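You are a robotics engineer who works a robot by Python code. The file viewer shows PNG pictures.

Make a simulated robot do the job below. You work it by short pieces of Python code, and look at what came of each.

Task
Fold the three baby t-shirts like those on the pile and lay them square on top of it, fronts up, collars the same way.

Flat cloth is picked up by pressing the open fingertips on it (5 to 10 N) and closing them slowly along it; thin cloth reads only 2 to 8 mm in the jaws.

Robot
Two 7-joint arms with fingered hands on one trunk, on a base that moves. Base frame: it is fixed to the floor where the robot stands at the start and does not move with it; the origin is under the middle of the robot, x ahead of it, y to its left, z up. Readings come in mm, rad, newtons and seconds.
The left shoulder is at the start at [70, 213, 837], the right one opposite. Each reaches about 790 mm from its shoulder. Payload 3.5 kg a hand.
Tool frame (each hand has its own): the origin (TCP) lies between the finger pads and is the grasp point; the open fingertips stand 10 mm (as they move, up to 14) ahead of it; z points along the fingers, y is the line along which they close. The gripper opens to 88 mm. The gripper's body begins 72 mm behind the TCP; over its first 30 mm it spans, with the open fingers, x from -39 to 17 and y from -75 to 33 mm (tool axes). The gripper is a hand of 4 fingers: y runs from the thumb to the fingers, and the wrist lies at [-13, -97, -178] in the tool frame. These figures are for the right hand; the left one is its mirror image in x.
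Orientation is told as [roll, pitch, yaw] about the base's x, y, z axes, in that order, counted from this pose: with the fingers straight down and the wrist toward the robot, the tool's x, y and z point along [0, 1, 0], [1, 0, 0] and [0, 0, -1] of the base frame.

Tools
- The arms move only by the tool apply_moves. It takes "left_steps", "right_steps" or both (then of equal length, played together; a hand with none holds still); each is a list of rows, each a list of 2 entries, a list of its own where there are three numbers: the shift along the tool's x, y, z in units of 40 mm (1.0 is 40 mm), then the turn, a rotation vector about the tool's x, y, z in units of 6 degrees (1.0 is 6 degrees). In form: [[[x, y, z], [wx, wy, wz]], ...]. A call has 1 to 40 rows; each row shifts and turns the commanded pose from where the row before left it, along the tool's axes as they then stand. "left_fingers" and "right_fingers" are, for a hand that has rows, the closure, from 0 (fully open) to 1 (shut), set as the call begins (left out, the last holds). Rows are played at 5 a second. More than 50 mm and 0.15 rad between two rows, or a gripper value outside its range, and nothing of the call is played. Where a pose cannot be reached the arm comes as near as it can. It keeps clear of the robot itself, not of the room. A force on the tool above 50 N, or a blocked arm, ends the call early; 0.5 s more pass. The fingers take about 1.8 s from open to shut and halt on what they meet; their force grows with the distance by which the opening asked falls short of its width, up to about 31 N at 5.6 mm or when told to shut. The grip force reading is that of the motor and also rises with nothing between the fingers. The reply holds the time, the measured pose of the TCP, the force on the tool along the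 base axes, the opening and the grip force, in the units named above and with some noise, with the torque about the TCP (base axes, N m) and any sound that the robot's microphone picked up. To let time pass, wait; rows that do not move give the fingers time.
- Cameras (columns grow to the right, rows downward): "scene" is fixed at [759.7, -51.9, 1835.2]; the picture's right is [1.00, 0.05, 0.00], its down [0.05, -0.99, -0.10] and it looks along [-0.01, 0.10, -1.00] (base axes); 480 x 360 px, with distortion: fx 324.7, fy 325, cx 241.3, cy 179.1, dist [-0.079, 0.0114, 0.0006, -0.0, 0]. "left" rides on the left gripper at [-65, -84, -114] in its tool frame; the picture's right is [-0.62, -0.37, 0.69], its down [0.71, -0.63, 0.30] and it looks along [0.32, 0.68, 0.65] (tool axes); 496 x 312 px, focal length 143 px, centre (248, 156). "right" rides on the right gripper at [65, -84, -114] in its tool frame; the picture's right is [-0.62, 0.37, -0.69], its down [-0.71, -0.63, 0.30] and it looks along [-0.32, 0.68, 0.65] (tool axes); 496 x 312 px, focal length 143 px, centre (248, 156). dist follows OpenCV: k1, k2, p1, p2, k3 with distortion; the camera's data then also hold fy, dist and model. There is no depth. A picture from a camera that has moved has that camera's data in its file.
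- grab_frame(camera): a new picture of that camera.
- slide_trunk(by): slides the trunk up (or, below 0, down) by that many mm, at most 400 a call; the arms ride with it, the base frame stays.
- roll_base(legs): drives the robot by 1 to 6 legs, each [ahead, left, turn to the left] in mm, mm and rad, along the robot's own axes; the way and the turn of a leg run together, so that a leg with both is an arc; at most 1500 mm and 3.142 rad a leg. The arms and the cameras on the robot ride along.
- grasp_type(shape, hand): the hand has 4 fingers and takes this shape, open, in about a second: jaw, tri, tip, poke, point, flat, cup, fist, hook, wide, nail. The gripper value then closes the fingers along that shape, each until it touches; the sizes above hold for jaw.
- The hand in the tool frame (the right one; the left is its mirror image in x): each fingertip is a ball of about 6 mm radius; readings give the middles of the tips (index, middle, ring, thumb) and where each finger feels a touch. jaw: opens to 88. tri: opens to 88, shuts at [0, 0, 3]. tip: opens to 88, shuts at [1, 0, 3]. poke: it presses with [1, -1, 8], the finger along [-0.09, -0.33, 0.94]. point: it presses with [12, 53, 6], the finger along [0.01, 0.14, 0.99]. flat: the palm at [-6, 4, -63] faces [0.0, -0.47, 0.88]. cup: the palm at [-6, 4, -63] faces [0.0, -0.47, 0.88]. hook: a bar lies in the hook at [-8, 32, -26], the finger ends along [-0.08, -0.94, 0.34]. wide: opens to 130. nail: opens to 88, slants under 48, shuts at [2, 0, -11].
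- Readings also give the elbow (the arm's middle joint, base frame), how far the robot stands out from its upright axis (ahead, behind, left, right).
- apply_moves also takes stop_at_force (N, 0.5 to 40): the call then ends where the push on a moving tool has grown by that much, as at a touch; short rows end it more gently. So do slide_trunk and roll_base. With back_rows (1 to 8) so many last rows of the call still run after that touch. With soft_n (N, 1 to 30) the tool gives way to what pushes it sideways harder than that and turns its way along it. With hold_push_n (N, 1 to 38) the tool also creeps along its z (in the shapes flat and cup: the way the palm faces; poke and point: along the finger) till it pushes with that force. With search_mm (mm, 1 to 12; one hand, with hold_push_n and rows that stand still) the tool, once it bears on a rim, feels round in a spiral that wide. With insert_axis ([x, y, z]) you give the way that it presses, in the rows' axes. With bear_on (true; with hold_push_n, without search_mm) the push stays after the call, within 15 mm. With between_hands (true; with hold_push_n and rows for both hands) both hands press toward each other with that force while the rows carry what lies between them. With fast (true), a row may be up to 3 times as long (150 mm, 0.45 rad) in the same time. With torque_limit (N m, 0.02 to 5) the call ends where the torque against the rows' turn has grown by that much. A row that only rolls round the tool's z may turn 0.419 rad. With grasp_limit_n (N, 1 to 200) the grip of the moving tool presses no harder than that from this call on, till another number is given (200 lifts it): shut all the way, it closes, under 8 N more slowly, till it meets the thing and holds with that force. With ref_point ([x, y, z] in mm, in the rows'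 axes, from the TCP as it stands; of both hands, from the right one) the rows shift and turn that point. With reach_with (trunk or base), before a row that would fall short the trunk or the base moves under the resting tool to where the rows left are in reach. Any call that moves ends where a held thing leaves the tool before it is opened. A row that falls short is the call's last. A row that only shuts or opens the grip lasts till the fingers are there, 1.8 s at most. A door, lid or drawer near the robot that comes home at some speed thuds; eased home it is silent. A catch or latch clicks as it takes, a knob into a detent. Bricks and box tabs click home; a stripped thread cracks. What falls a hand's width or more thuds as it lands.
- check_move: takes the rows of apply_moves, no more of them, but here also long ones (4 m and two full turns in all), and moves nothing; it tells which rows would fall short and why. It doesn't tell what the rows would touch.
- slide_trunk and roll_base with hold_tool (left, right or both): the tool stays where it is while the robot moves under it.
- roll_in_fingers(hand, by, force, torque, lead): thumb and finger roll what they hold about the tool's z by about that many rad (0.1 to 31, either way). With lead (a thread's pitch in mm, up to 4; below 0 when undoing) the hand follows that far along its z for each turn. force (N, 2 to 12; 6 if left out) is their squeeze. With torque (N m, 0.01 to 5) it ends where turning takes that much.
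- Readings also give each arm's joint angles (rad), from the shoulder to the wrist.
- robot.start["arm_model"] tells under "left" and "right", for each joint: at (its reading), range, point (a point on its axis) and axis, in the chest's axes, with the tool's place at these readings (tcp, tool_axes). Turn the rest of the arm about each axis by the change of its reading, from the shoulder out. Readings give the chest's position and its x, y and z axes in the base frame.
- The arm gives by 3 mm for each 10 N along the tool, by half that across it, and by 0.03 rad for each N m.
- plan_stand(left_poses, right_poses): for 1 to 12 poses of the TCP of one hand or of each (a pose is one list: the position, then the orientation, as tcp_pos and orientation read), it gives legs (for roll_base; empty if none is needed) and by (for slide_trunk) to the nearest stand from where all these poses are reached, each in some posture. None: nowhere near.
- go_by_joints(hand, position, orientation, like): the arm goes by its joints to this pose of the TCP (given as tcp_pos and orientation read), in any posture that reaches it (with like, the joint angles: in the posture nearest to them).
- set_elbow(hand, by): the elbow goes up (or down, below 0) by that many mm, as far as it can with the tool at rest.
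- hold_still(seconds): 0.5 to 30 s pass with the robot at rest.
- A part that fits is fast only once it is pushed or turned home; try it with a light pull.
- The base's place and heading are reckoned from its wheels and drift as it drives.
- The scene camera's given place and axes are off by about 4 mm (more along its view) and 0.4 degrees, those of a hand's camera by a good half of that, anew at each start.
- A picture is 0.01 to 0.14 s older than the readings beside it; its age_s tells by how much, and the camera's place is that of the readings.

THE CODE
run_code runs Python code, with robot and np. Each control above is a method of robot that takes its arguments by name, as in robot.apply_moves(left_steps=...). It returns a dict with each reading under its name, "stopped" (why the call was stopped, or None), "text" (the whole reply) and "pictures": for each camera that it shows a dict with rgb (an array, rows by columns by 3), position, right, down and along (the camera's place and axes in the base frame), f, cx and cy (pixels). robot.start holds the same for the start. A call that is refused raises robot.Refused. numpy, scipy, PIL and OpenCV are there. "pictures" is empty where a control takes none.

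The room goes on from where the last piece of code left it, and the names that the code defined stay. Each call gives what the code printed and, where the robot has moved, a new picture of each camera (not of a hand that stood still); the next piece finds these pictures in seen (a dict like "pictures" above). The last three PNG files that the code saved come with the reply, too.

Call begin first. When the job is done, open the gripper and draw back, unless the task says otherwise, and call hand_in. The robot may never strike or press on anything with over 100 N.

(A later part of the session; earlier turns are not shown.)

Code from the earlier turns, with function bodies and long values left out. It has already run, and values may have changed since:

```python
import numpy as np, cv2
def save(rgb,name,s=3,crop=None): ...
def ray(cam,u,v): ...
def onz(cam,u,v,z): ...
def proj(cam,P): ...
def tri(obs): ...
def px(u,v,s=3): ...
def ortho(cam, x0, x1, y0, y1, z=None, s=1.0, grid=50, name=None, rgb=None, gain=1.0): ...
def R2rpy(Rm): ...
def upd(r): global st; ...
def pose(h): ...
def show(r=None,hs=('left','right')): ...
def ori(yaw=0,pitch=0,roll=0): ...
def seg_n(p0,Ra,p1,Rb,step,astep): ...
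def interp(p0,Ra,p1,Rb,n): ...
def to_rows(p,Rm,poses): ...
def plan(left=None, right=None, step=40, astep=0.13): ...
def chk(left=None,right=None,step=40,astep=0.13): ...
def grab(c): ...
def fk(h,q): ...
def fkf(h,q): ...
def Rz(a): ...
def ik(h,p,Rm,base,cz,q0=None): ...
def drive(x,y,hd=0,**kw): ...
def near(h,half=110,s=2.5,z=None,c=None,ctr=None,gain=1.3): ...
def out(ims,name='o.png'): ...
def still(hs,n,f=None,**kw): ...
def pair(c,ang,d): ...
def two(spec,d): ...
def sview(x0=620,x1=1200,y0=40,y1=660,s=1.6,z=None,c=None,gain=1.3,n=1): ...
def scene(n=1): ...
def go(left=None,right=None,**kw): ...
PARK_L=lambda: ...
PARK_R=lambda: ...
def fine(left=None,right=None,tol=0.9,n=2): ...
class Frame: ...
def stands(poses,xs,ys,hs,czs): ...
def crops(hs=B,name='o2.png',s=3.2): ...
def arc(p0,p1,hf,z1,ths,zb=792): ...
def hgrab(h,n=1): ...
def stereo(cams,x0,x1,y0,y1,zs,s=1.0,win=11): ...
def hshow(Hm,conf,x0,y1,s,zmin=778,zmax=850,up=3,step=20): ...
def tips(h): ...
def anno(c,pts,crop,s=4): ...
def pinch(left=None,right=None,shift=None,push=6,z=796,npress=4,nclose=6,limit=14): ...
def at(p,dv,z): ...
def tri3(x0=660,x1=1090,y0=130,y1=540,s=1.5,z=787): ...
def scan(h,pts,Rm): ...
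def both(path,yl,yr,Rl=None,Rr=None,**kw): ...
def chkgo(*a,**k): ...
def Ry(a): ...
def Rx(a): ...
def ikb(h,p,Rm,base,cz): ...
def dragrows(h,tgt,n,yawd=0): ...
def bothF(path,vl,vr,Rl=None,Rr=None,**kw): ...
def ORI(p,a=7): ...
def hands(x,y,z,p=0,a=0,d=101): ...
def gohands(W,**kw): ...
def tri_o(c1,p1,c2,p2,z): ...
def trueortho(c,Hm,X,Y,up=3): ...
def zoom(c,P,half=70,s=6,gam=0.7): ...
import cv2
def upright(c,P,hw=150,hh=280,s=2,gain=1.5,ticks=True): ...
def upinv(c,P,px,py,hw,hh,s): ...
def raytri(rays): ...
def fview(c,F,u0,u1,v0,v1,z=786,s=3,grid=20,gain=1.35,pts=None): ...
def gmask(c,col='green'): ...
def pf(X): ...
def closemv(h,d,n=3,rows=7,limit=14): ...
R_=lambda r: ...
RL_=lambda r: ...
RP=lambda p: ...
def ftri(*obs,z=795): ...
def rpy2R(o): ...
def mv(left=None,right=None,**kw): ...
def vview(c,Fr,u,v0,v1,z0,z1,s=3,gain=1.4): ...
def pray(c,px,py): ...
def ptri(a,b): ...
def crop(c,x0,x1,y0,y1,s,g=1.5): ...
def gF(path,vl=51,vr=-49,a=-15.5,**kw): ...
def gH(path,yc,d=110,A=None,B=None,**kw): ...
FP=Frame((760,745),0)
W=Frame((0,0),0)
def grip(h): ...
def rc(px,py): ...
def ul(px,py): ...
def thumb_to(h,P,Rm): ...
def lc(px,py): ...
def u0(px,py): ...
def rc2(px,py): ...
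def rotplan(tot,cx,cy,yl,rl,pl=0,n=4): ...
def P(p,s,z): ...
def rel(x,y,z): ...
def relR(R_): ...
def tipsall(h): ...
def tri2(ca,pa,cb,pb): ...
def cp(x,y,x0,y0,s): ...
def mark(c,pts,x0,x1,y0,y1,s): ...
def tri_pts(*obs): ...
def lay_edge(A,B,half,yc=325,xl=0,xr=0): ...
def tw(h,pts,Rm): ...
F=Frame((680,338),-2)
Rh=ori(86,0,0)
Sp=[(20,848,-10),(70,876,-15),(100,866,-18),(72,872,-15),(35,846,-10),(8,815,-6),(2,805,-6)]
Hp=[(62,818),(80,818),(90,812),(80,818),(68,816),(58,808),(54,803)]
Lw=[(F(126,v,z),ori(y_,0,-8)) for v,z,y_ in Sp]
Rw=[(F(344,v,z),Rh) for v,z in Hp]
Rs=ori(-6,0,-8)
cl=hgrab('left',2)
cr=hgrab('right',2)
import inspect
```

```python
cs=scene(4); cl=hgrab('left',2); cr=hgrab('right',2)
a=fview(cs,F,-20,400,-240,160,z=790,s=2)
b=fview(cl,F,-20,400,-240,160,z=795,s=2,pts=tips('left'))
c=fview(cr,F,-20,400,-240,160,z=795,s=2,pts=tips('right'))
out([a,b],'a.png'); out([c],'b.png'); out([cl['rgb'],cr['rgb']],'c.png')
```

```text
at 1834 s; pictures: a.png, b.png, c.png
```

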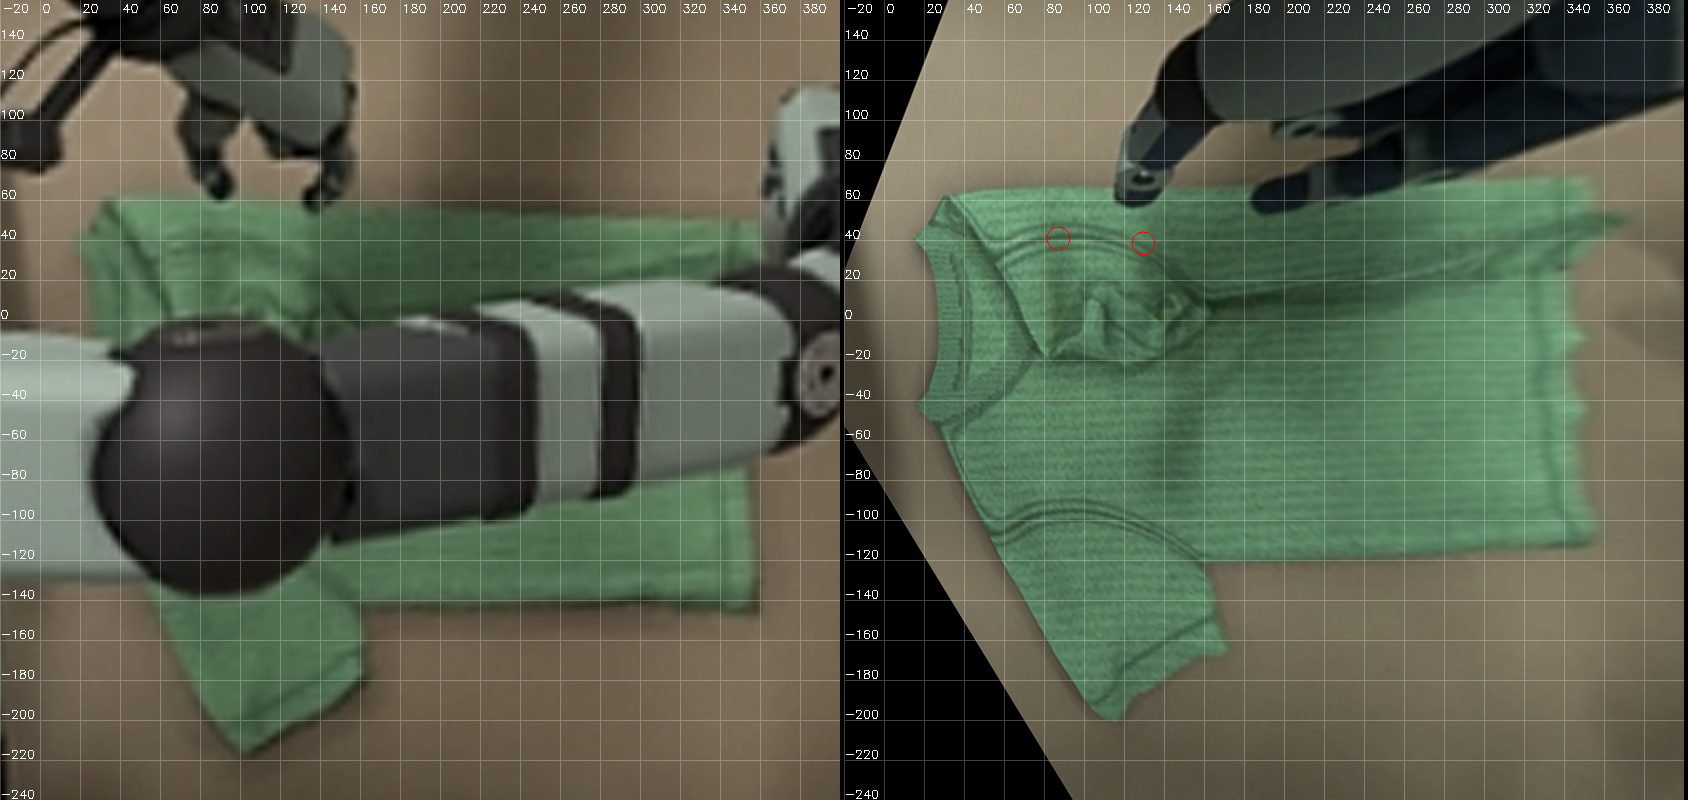

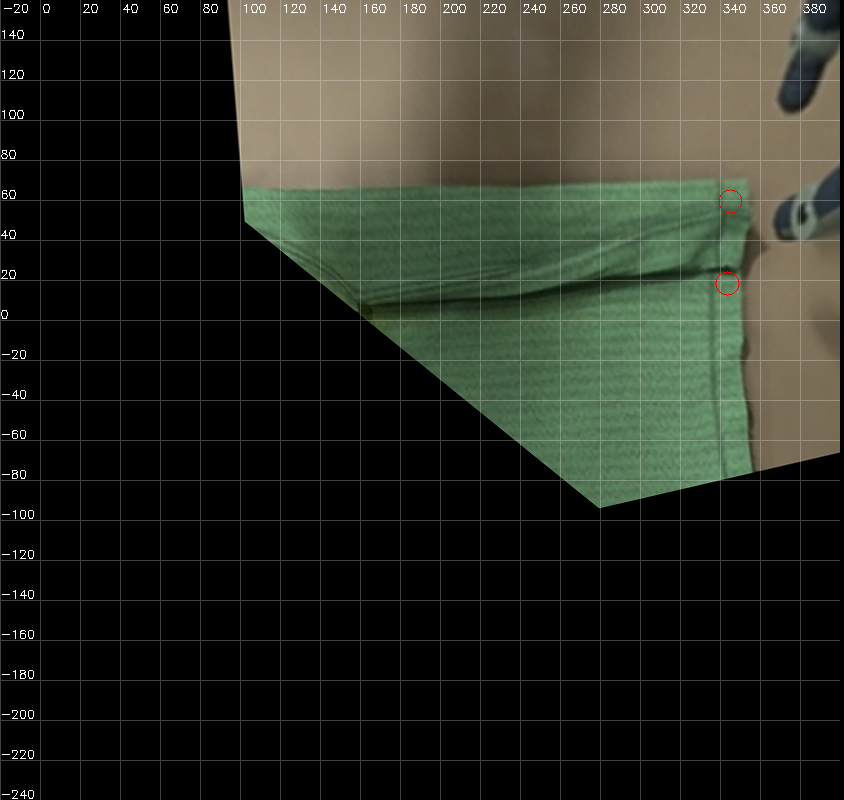

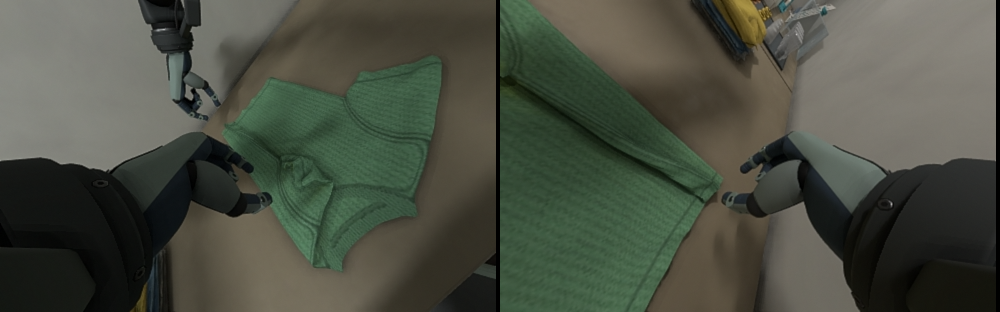

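```python
cl=hgrab('left',4); cr=hgrab('right',4)
out([crop(cl,220,380,110,280,6)],'a.png'); out([crop(cr,90,250,90,240,6)],'b.png')
print(tips('left'),tips('right'))
print([F.inv(t[:2]) for t in tips('left')],[F.inv(t[:2]) for t in tips('right')])
```

```text
[[811.09501861 371.46186517 866.67962854]
 [768.3911366  375.57838799 866.79233127]] [[1026.89243747  384.93990546  855.74003609]
 [1024.39693523  344.31714672  856.0624341 ]]
[array([129.84735681,  38.01663128]), array([87.02582428, 40.64030243])] [array([345.0429409 ,  59.01768242]), array([343.96667268,  18.33257819])]
at 1834 s; pictures: a.png, b.png
```

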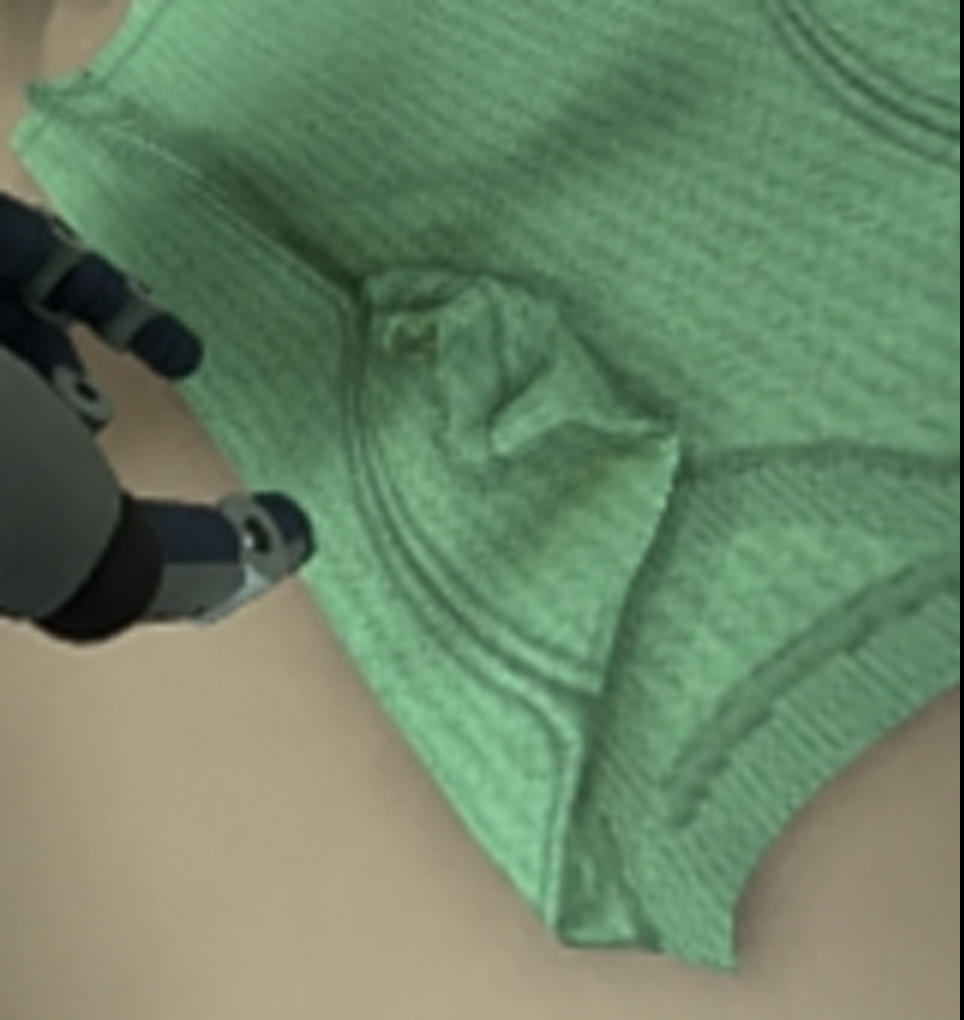

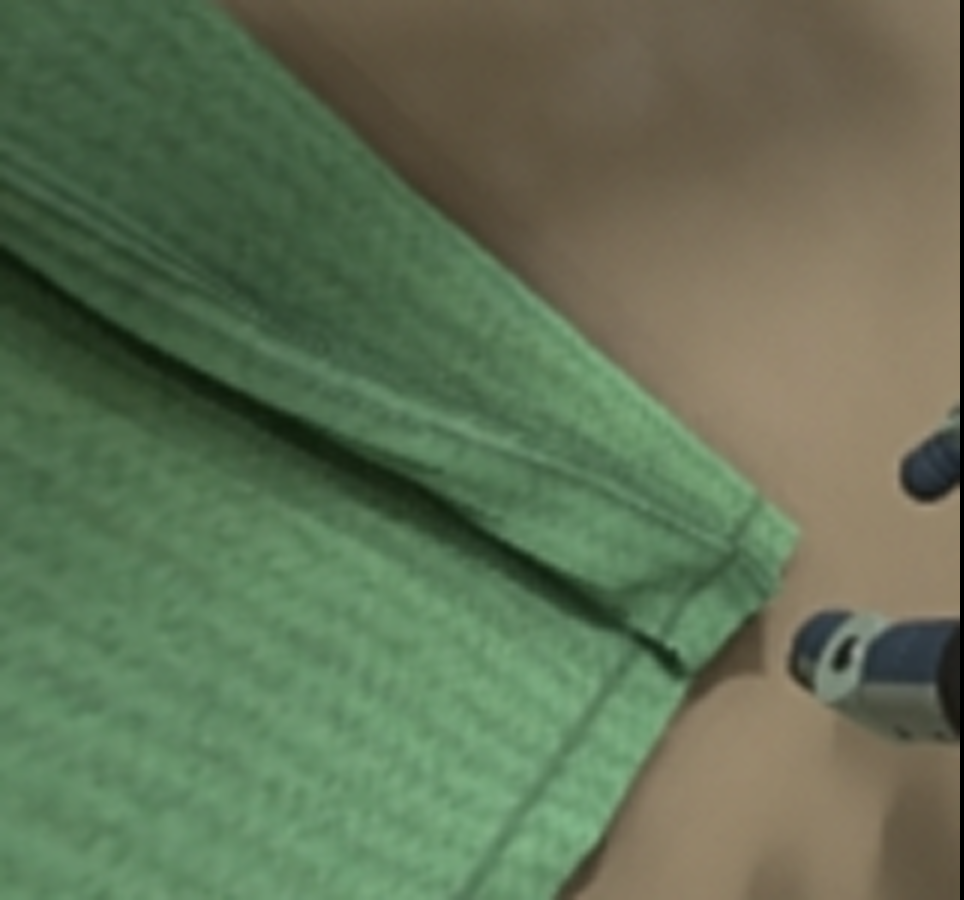

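```python
for pa,pb in (((220+35/6,110+95/6),(90+772/6,90+580/6)),((220+15/6,110+140/6),(90+798/6,90+533/6))):
    r=tri2(cl,pa,cr,pb); print(r)
    P=r[0] if isinstance(r,tuple) else r
    print(F.inv(np.array(P)[:2]))
```

```text
(array([1033.7,  376.3,  798.8]), [2.1, 2.1])
[352.14788479  50.62062066]
(array([1038.6,  397.7,  788.4]), [1.1, 1.1])
[356.29805062  72.17859189]
at 1834 s; pictures: none, as the robot has not moved
```

```python
Rp=ori(86,-18,0)
still(('right',),3,f=0.6)
go(right=[thumb_to('right',F(345,72,840),Rp)],step=25,quiet=True)
go(right=tw('right',[F(345,72,805),F(345,68,797)],Rp),step=12,quiet=True); show(hs=('right',))
print([np.r_[F.inv(t[:2]),t[2]].round(1) for t in tips('right')])
c1=hgrab('right',2)
go(right=tw('right',[F(345,45,797),F(345,25,797),F(345,8,796)],Rp),step=10,quiet=True); show(hs=('right',))
c2=hgrab('right',2)
go(right=tw('right',[F(345,2,800),F(345,5,850)],Rp),step=15,quiet=True)
c3=hgrab('right',2)
out([crop(c1,90,300,90,280,3),crop(c2,90,300,90,280,3),crop(c3,90,300,90,280,3)],'a.png')
out([fview(c3,F,100,400,-140,120,z=788,s=3)],'b.png')
```

```text
t 1837.8 stopped None base [389.9, 399.0, 0.137] chestz 1039.8
  right [1029.6, 417.4, 808.7] [ -0.4 -17.9  86.1] F [-0.3, 0.6, 0.2] w 33.0 g 0.1
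[array([347.6, 114.7, 812.1]), array([345.3,  69.2, 797.2])]
t 1839.6 stopped None base [389.9, 398.9, 0.137] chestz 1039.8
  right [1026.7, 357.0, 806.4] [  0.2 -18.3  86. ] F [0.7, 0.3, -0.5] w 33.0 g 0.1
at 1841 s; pictures: scene, right, a.png, b.png
```

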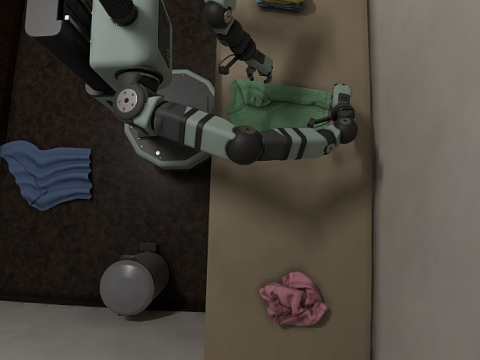

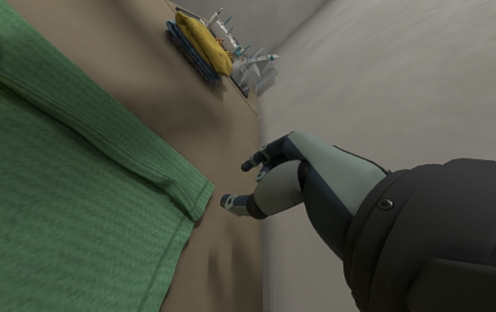

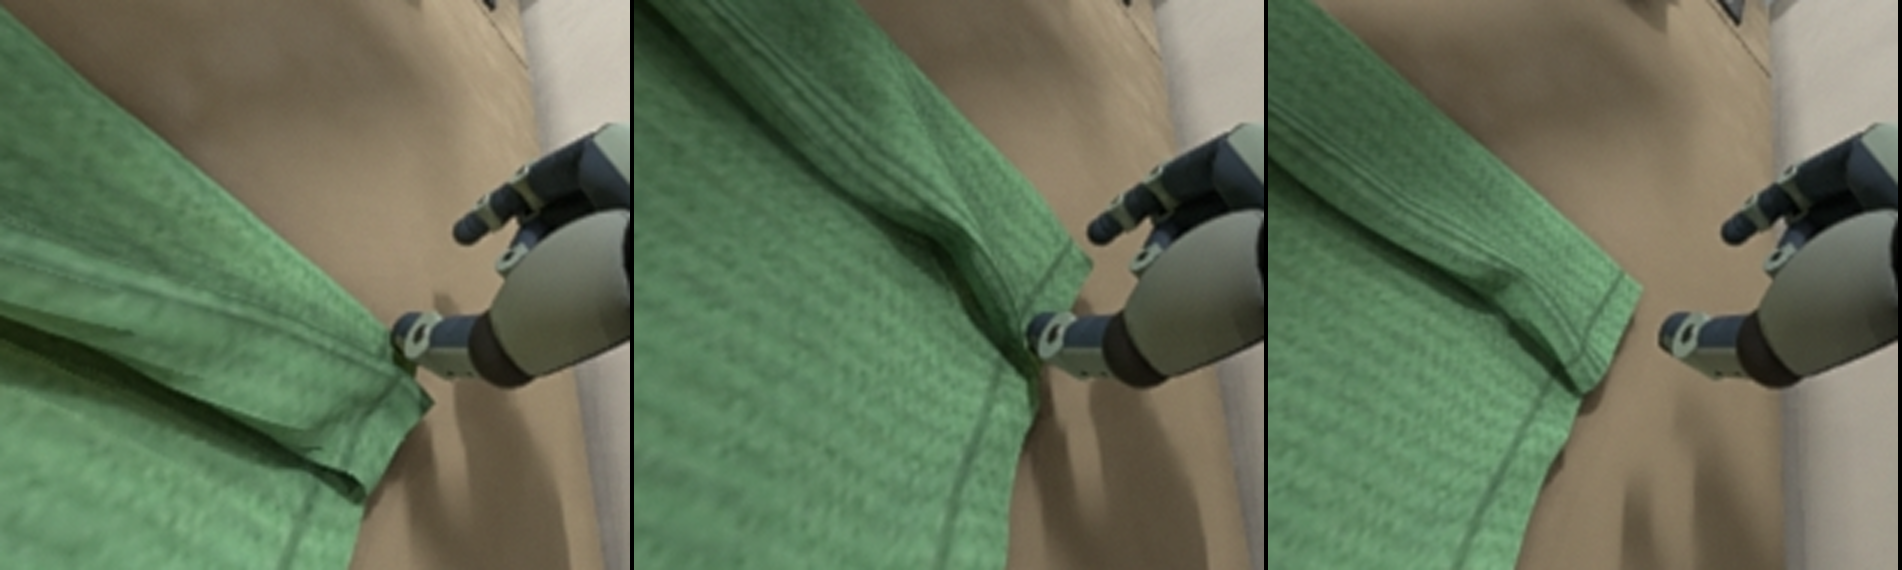

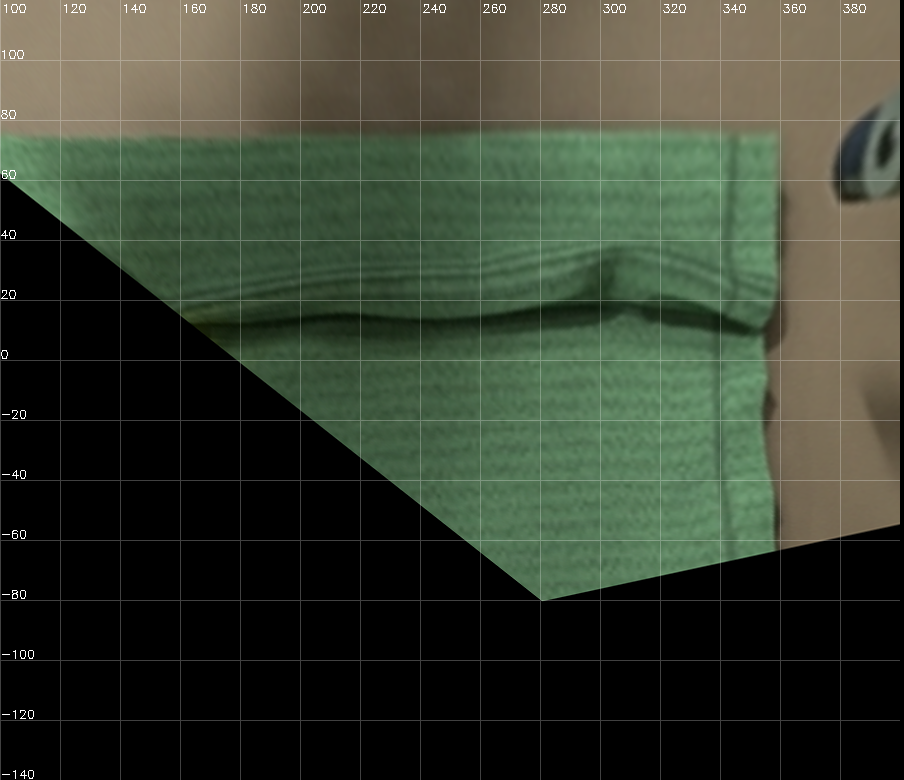

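```python
go(right=tw('right',[F(305,58,830),F(305,55,797)],Rp),step=20,quiet=True)
go(right=tw('right',[F(305,30,797),F(305,4,796)],Rp),step=10,quiet=True); show(hs=('right',))
go(right=tw('right',[F(305,0,802),F(305,0,870)],Rp),step=20,quiet=True)
c3=hgrab('right',2); cl=hgrab('left',2)
out([fview(c3,F,60,400,-140,120,z=788,s=2.6),fview(cl,F,0,400,-140,120,z=790,s=2.6)],'b.png')
out([crop(c3,0,260,0,260,4)],'a.png')
```

```text
t 1844.3 stopped None base [389.9, 398.9, 0.137] chestz 1039.6
  right [987.4, 352.8, 806.6] [ -0.2 -18.6  85.7] F [-0.3, -0.1, -0.4] w 33.0 g 0.1
at 1846 s; pictures: scene, right, b.png, a.png
```

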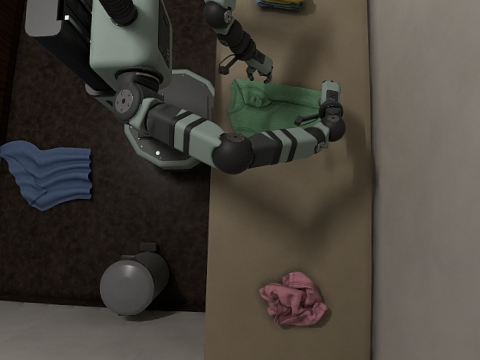

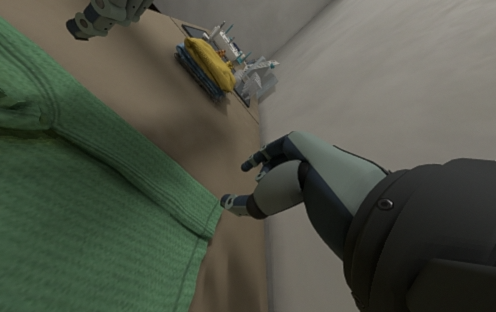

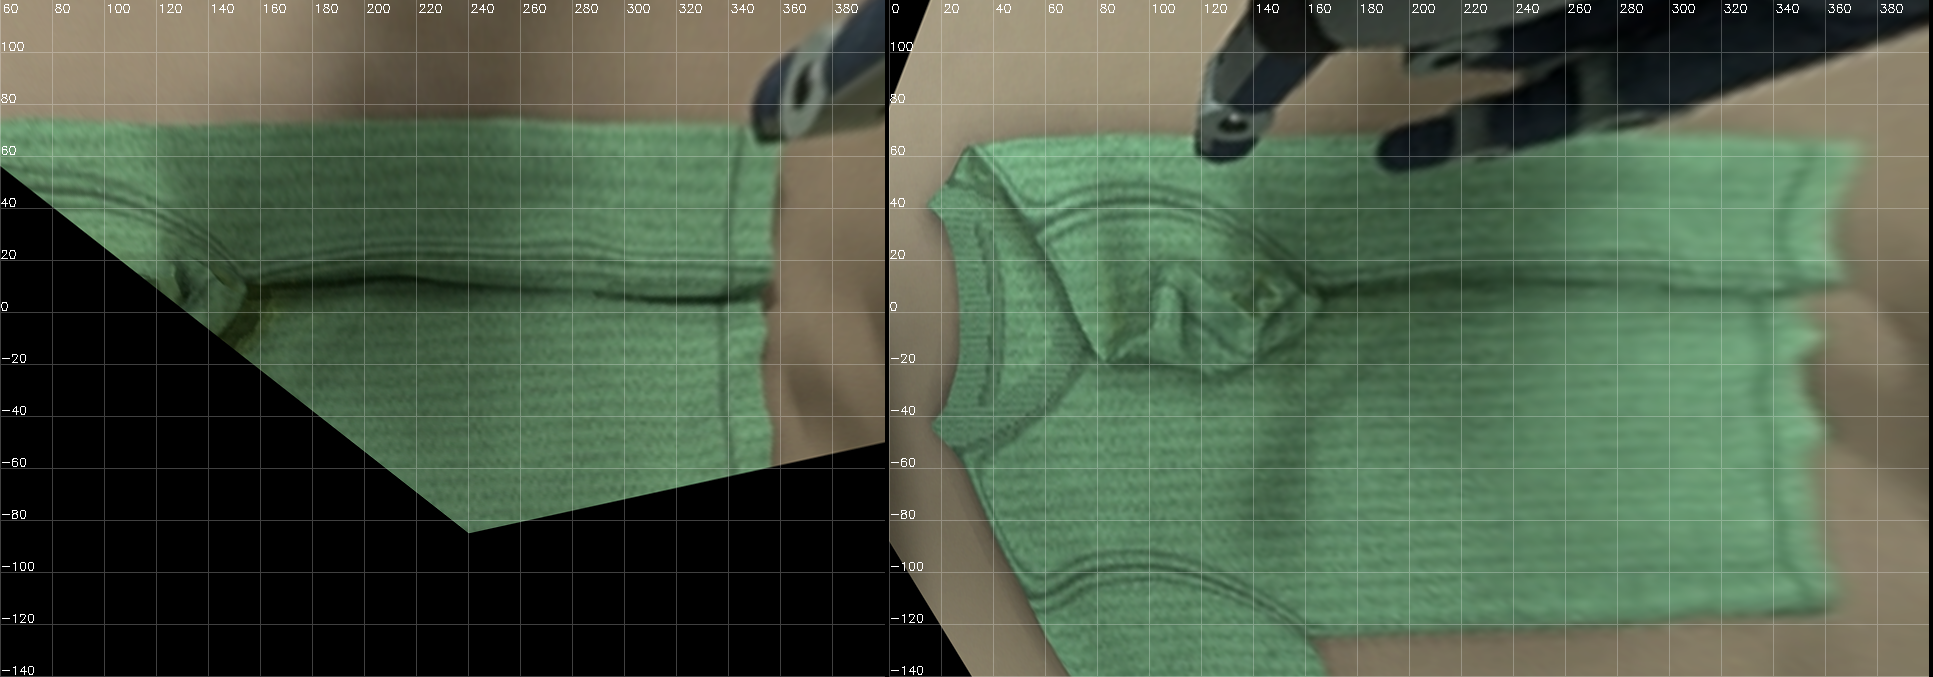

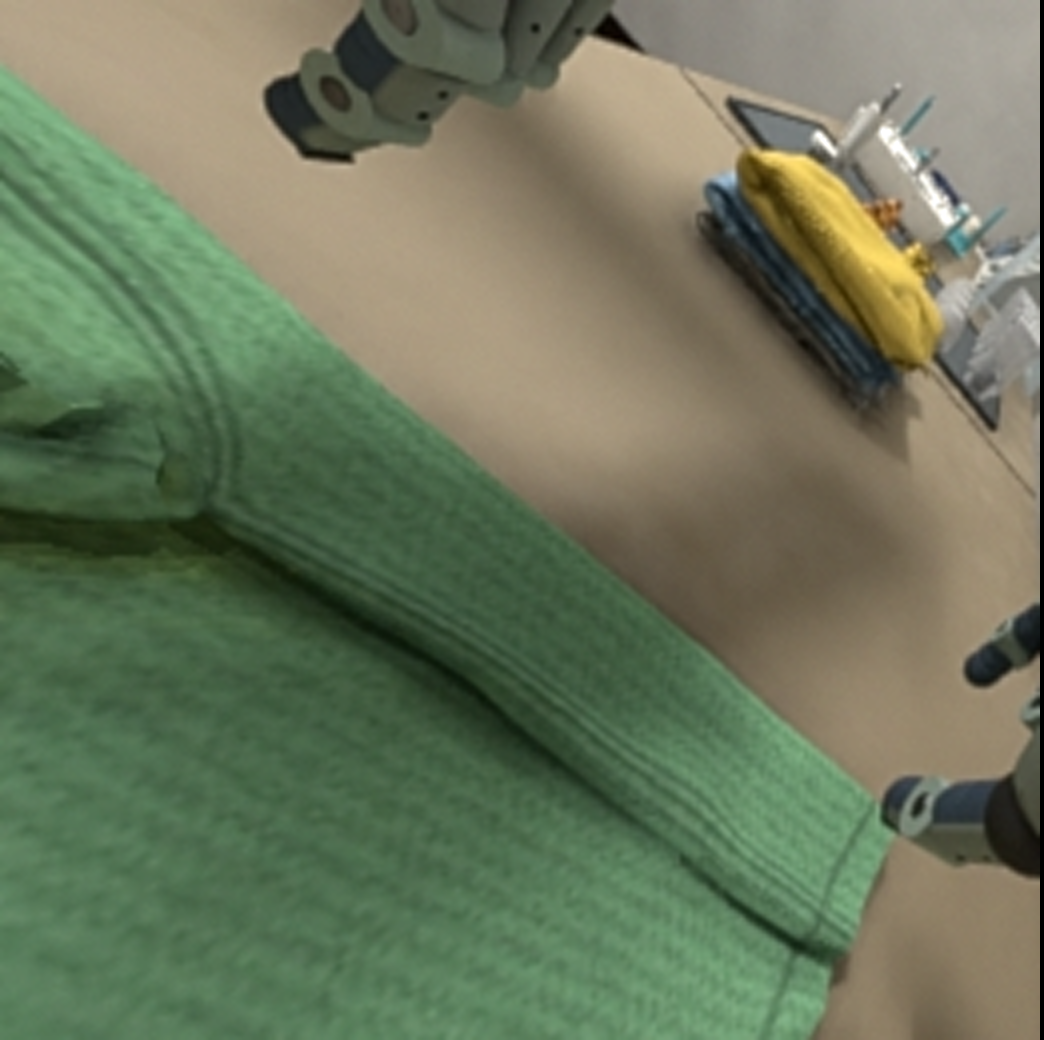

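```python
Rlp=Ry(-20)@ori(-5,0,-12)
still(('left',),3,f=0.6)
go(left=tw('left',[F(112,38,840),F(112,36,800)],Rlp),step=15,quiet=True); show(hs=('left',))
c1=hgrab('left',2)
go(left=tw('left',[F(114,10,800),F(117,-20,799),F(120,-46,797)],Rlp),step=10,quiet=True); show(hs=('left',))
c2=hgrab('left',2)
go(left=tw('left',[F(120,-50,805),F(110,-30,865)],Rlp),step=20,quiet=True)
c3=hgrab('left',2); cr=hgrab('right',2)
out([crop(c1,200,410,90,280,3),crop(c2,200,410,90,280,3),crop(c3,200,410,90,280,3)],'a.png')
out([fview(c3,F,0,240,-140,120,z=792,s=3)],'b.png')
```

```text
t 1848.2 stopped None base [389.9, 399.0, 0.137] chestz 1040.1
  left [815.6, 368.0, 810.9] [ -9.9 -20.1  -5.4] F [0.1, -0.2, 0.6] w 35.0 g 0.0
t 1850.6 stopped None base [389.9, 398.9, 0.137] chestz 1041.1
  left [817.4, 285.6, 807.8] [-10.1 -19.8  -5.3] F [0.8, 0.2, 0.7] w 35.0 g 0.0
at 1852 s; pictures: scene, left, a.png, b.png
```

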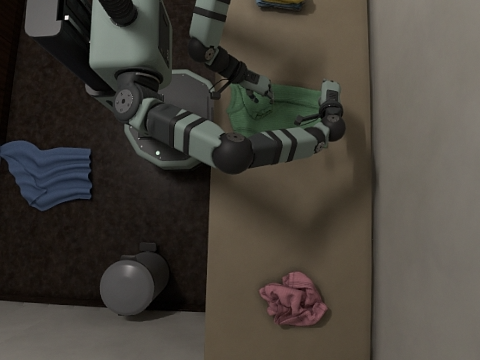

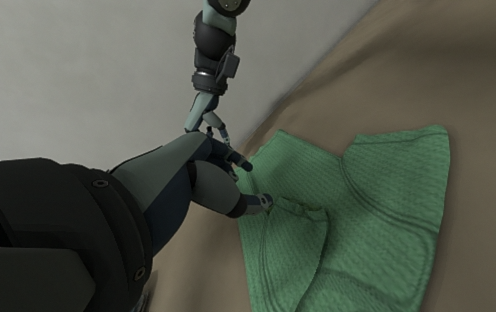

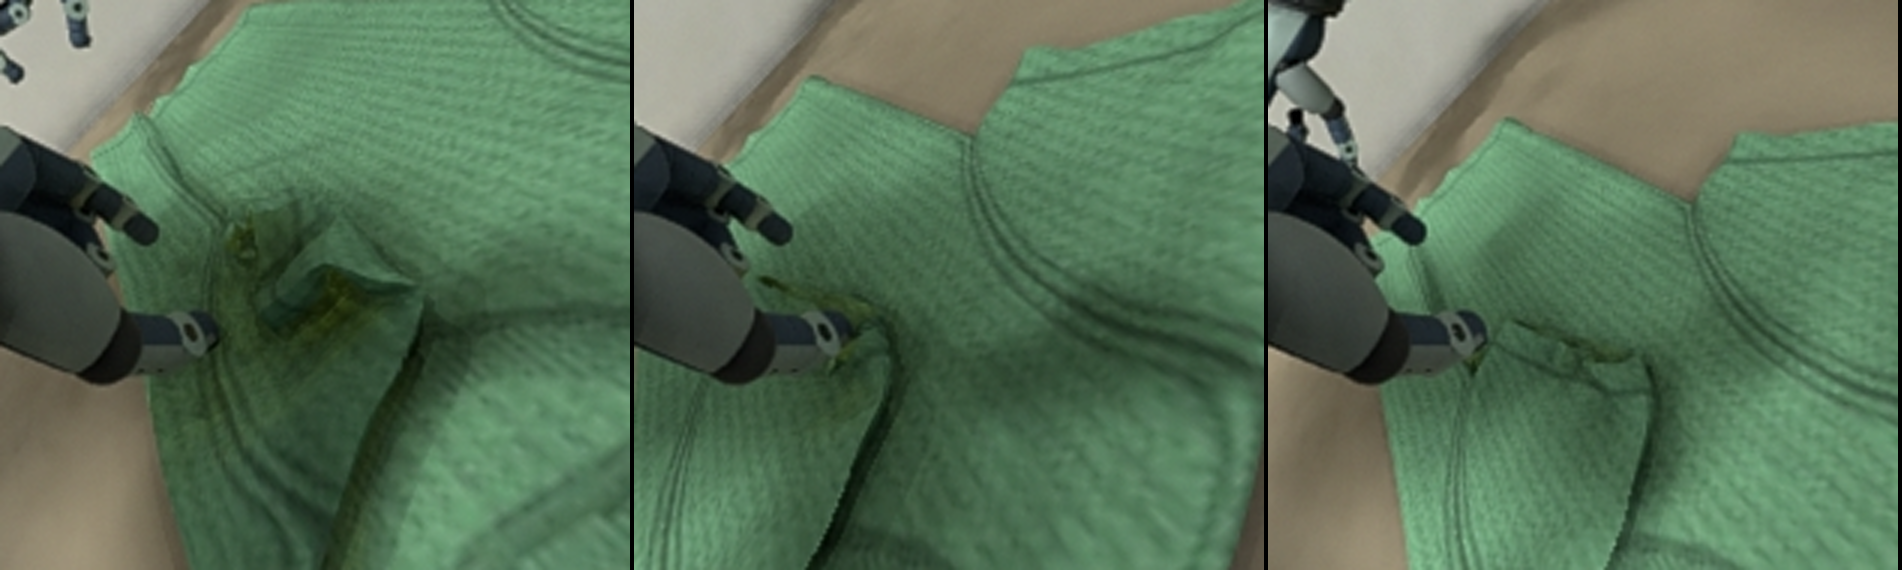

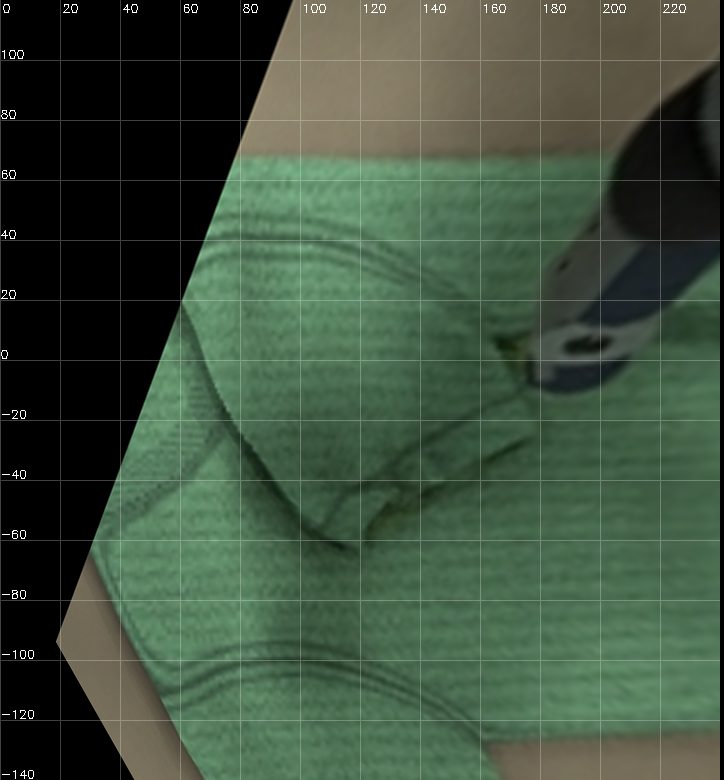

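```python
go(left=[(F(110,90,900),ori(-12,0,-15))],right=[(F(250,-120,900),ori(45,0,5))],step=35,quiet=True)
go(right=[(F(130,-130,900),ori(26,0,10))],step=35,quiet=True)
b=F(-295,-10,0); drive(b[0],b[1],-13)
Rn=ori(26,0,6); Rf=ori(-90,0,0)
print(chk(left=[(F(250,20,900),ori(-50,0,-5)),(F(343,-103,850),Rf)],right=[(F(126,-175,880),Rn),(F(126,-175,850),Rn)])['text'])
```

```text
base [379.5, 337.5, -0.231] None
every row is in reach
left fingertips at the last pose, as now bent (base frame): [[1018.0, 200.0, 848.0], [1025.0, 227.0, 891.0], [1039.0, 230.0, 897.0], [1018.0, 248.0, 849.0]]
right fingertips at the last pose, as now bent (base frame): [[821.0, 168.0, 846.0], [802.0, 146.0, 889.0], [806.0, 132.0, 895.0], [779.0, 147.0, 847.0]]
at 1857 s; pictures: scene, right, left
```

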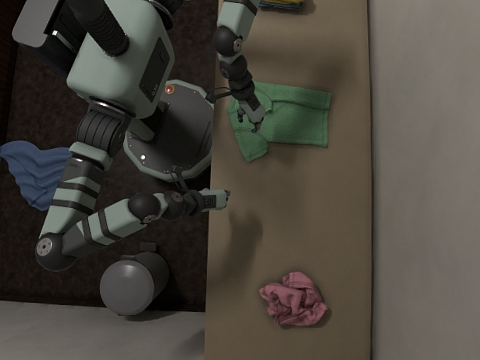

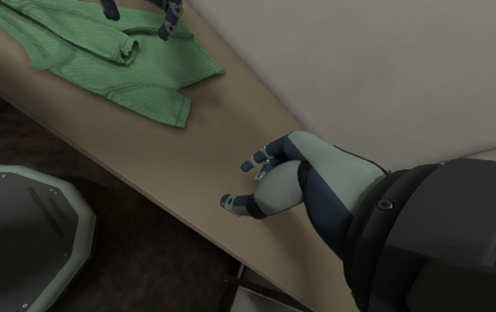

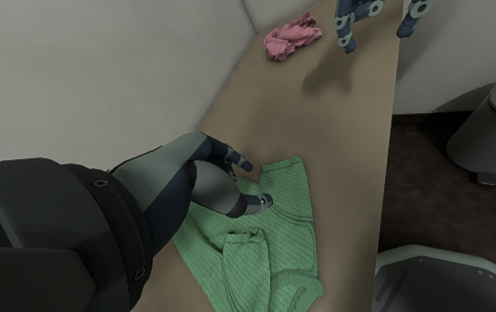

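```python
go(left=[(F(250,20,900),ori(-50,0,-5)),(F(343,-103,840),Rf)],right=[(F(126,-175,880),Rn),(F(126,-175,840),Rn)],step=35,quiet=True,lf=0.74,rf=0.62)
show()
cl=hgrab('left',2); cr=hgrab('right',2)
out([fview(cl,F,200,400,-200,100,z=785,s=3,pts=tips('left')),fview(cr,F,0,260,-240,60,z=785,s=3,pts=tips('right'))],'a.png')
```

```text
t 1861.3 stopped None base [379.4, 337.5, -0.231] chestz 1042.2
  left [1018.4, 222.7, 839.6] [  0.    0.  -89.8] F [-0.7, 0.4, -0.2] w 21.9 g 0.0
  right [800.4, 157.9, 840.6] [ 6.  -0.3 26. ] F [0.0, 0.5, 0.4] w 32.3 g 0.2
at 1861 s; pictures: scene, right, left, a.png
```

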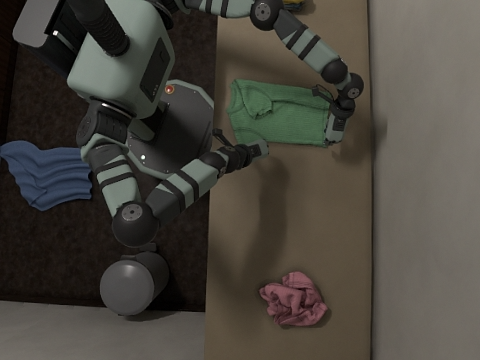

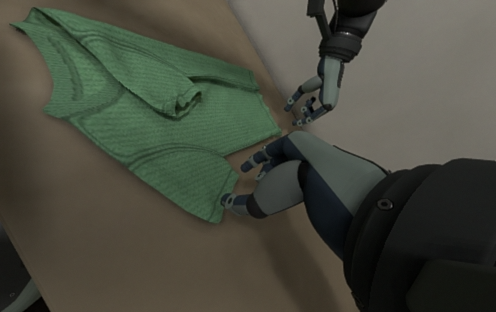

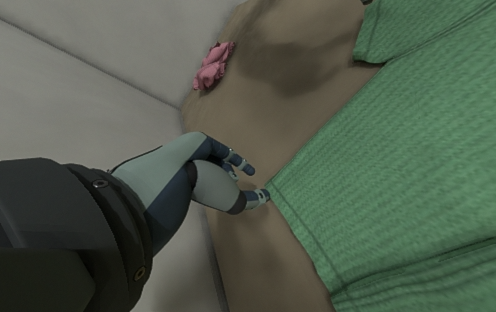

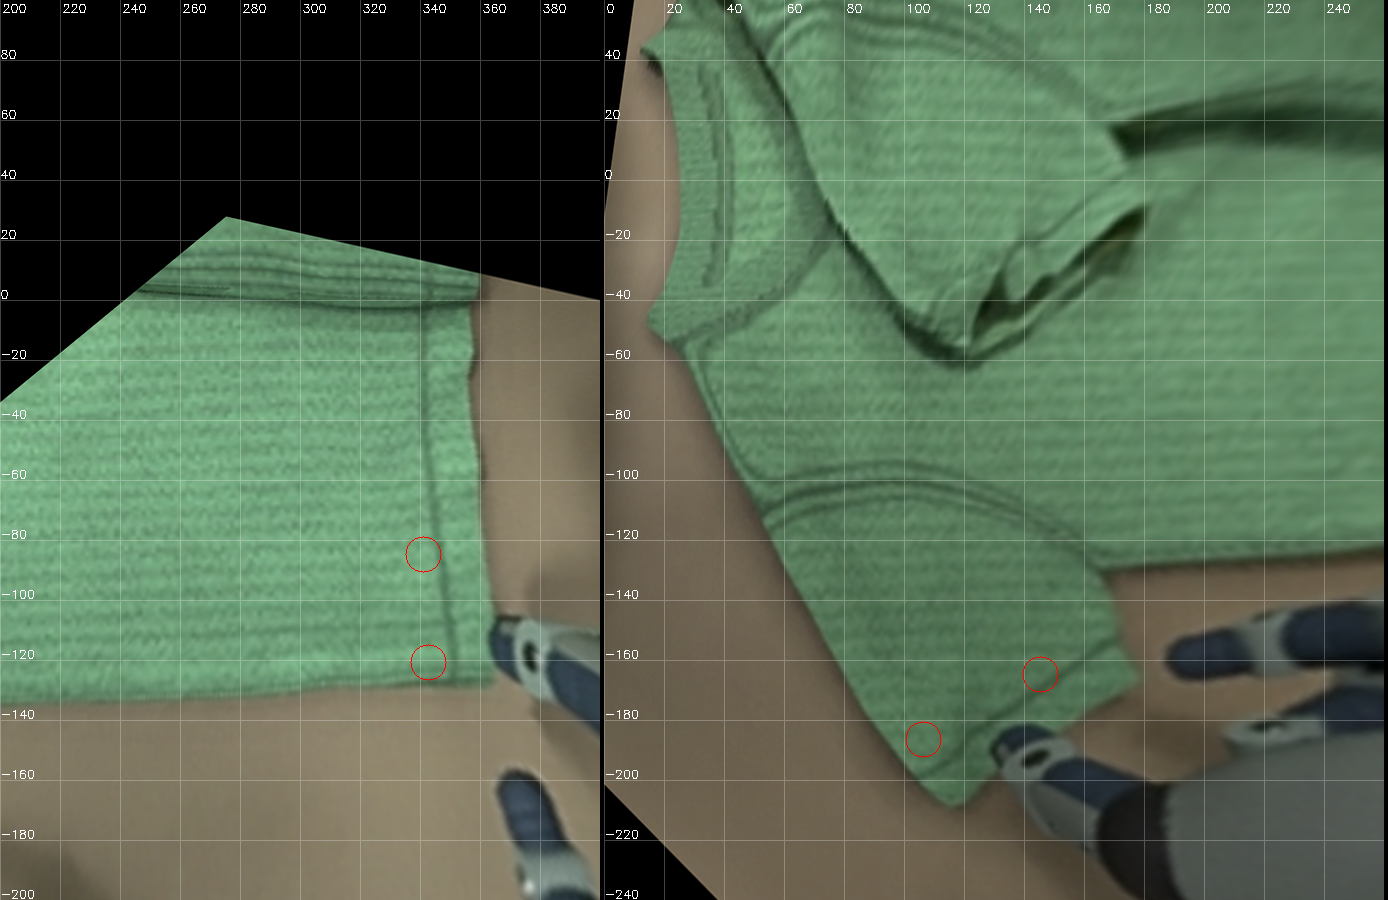

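```python
pinch(left=(F(347,-106,0),Rf),right=(F(131,-177,0),Rn),push=6.5,z=794,limit=12)
go(left=[(F(347,-105,798),Rf),(F(347,-103,805),Rf)],right=[(F(130,-163,815),Rn),(F(128,-133,845),ori(22,0,6))],step=12,quiet=True)
show(); grip('left'); grip('right')
cl=hgrab('left',2); cr=hgrab('right',2)
out([cl['rgb'],cr['rgb']],'a.png')
```

```text
t 1864.2 stopped None base [379.5, 337.5, -0.231] chestz 1040.8
  left [1023.3, 219.7, 791.0] [  0.2   0.1 -90.4] F [0.1, 1.2, 6.2] w 23.4 g 0.0
  right [804.0, 155.7, 790.5] [ 5.6  0.3 26.1] F [0.9, -0.9, 7.5] w 33.4 g 0.0
t 1866.0 stopped None base [379.4, 337.5, -0.231] chestz 1040.7
  left [1023.5, 220.4, 791.9] [  0.2   0.1 -90.4] F [0.5, 0.2, 6.1] w 0.2 g 12.5
  right [805.4, 156.1, 791.9] [ 5.8  0.5 26.1] F [-1.1, -0.4, 6.5] w 0.2 g 6.6
[[[-2.5, 3.5, 2.6], [0.2, -10.7, 3.7]], [[2.0, 5.4, 4.0], [-0.5, -8.8, 3.8]]]
t 1867.8 stopped None base [379.5, 337.5, -0.231] chestz 1041.6
  left [1023.4, 223.5, 801.0] [  0.1   0.1 -89.8] F [0.0, -0.2, 0.0] w 0.2 g 12.1
  right [801.1, 200.0, 841.9] [ 5.8  0.1 21.9] F [0.3, 0.6, -0.1] w 0.2 g 12.4
at 1868 s; pictures: scene, right, left, a.png
```

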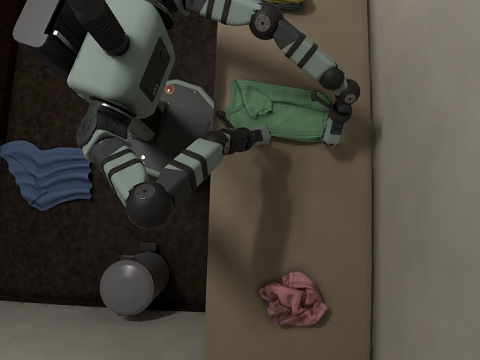

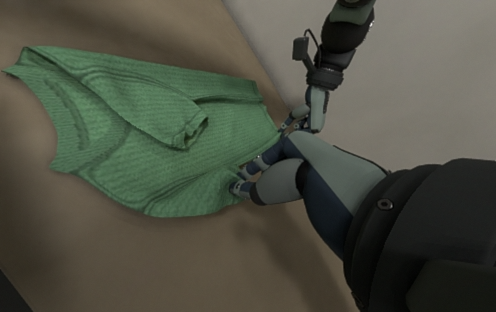

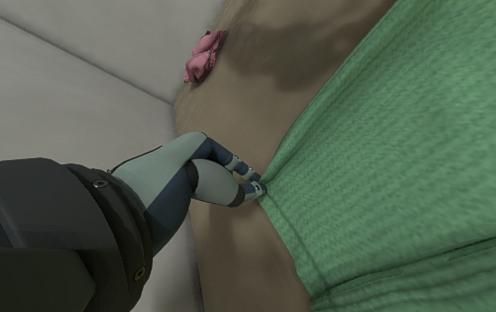

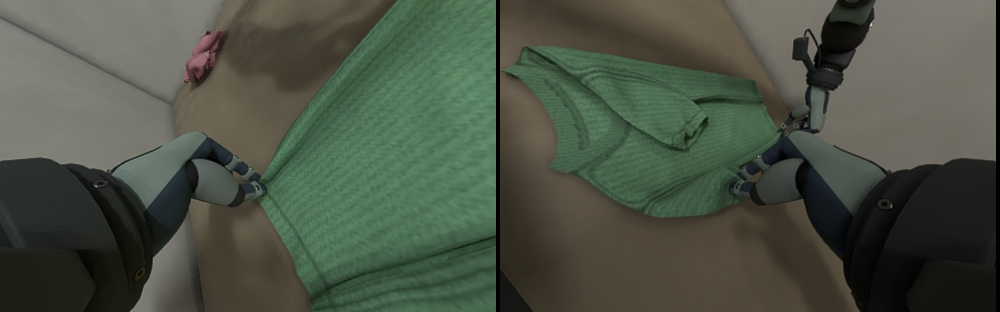

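```python
go(left=[(F(347,-88,820),Rf),(F(347,-73,816),Rf),(F(347,-64,809),Rf)],right=[(F(128,-77,875),ori(18,0,6)),(F(128,-40,848),ori(14,0,6)),(F(128,-14,820),ori(10,0,6))],step=12,quiet=True)
show()
cl=hgrab('left',2); cr=hgrab('right',2); cs=scene(2)
out([fview(cl,F,100,400,-160,100,z=785,s=2.6),fview(cr,F,0,400,-160,100,z=787,s=2.6)],'a.png')
out([fview(cs,F,-20,400,-160,120,z=787,s=2.6)],'b.png')
```

```text
t 1871.8 stopped None base [379.5, 337.5, -0.231] chestz 1041.3
  left [1023.7, 259.6, 807.4] [ -0.4  -0.1 -89.9] F [-0.1, 0.0, 0.6] w 0.2 g 12.0
  right [809.3, 321.4, 820.4] [ 6.4  0.  10.3] F [0.3, -0.3, -0.4] w 0.2 g 12.2
at 1872 s; pictures: scene, right, left, a.png, b.png
```

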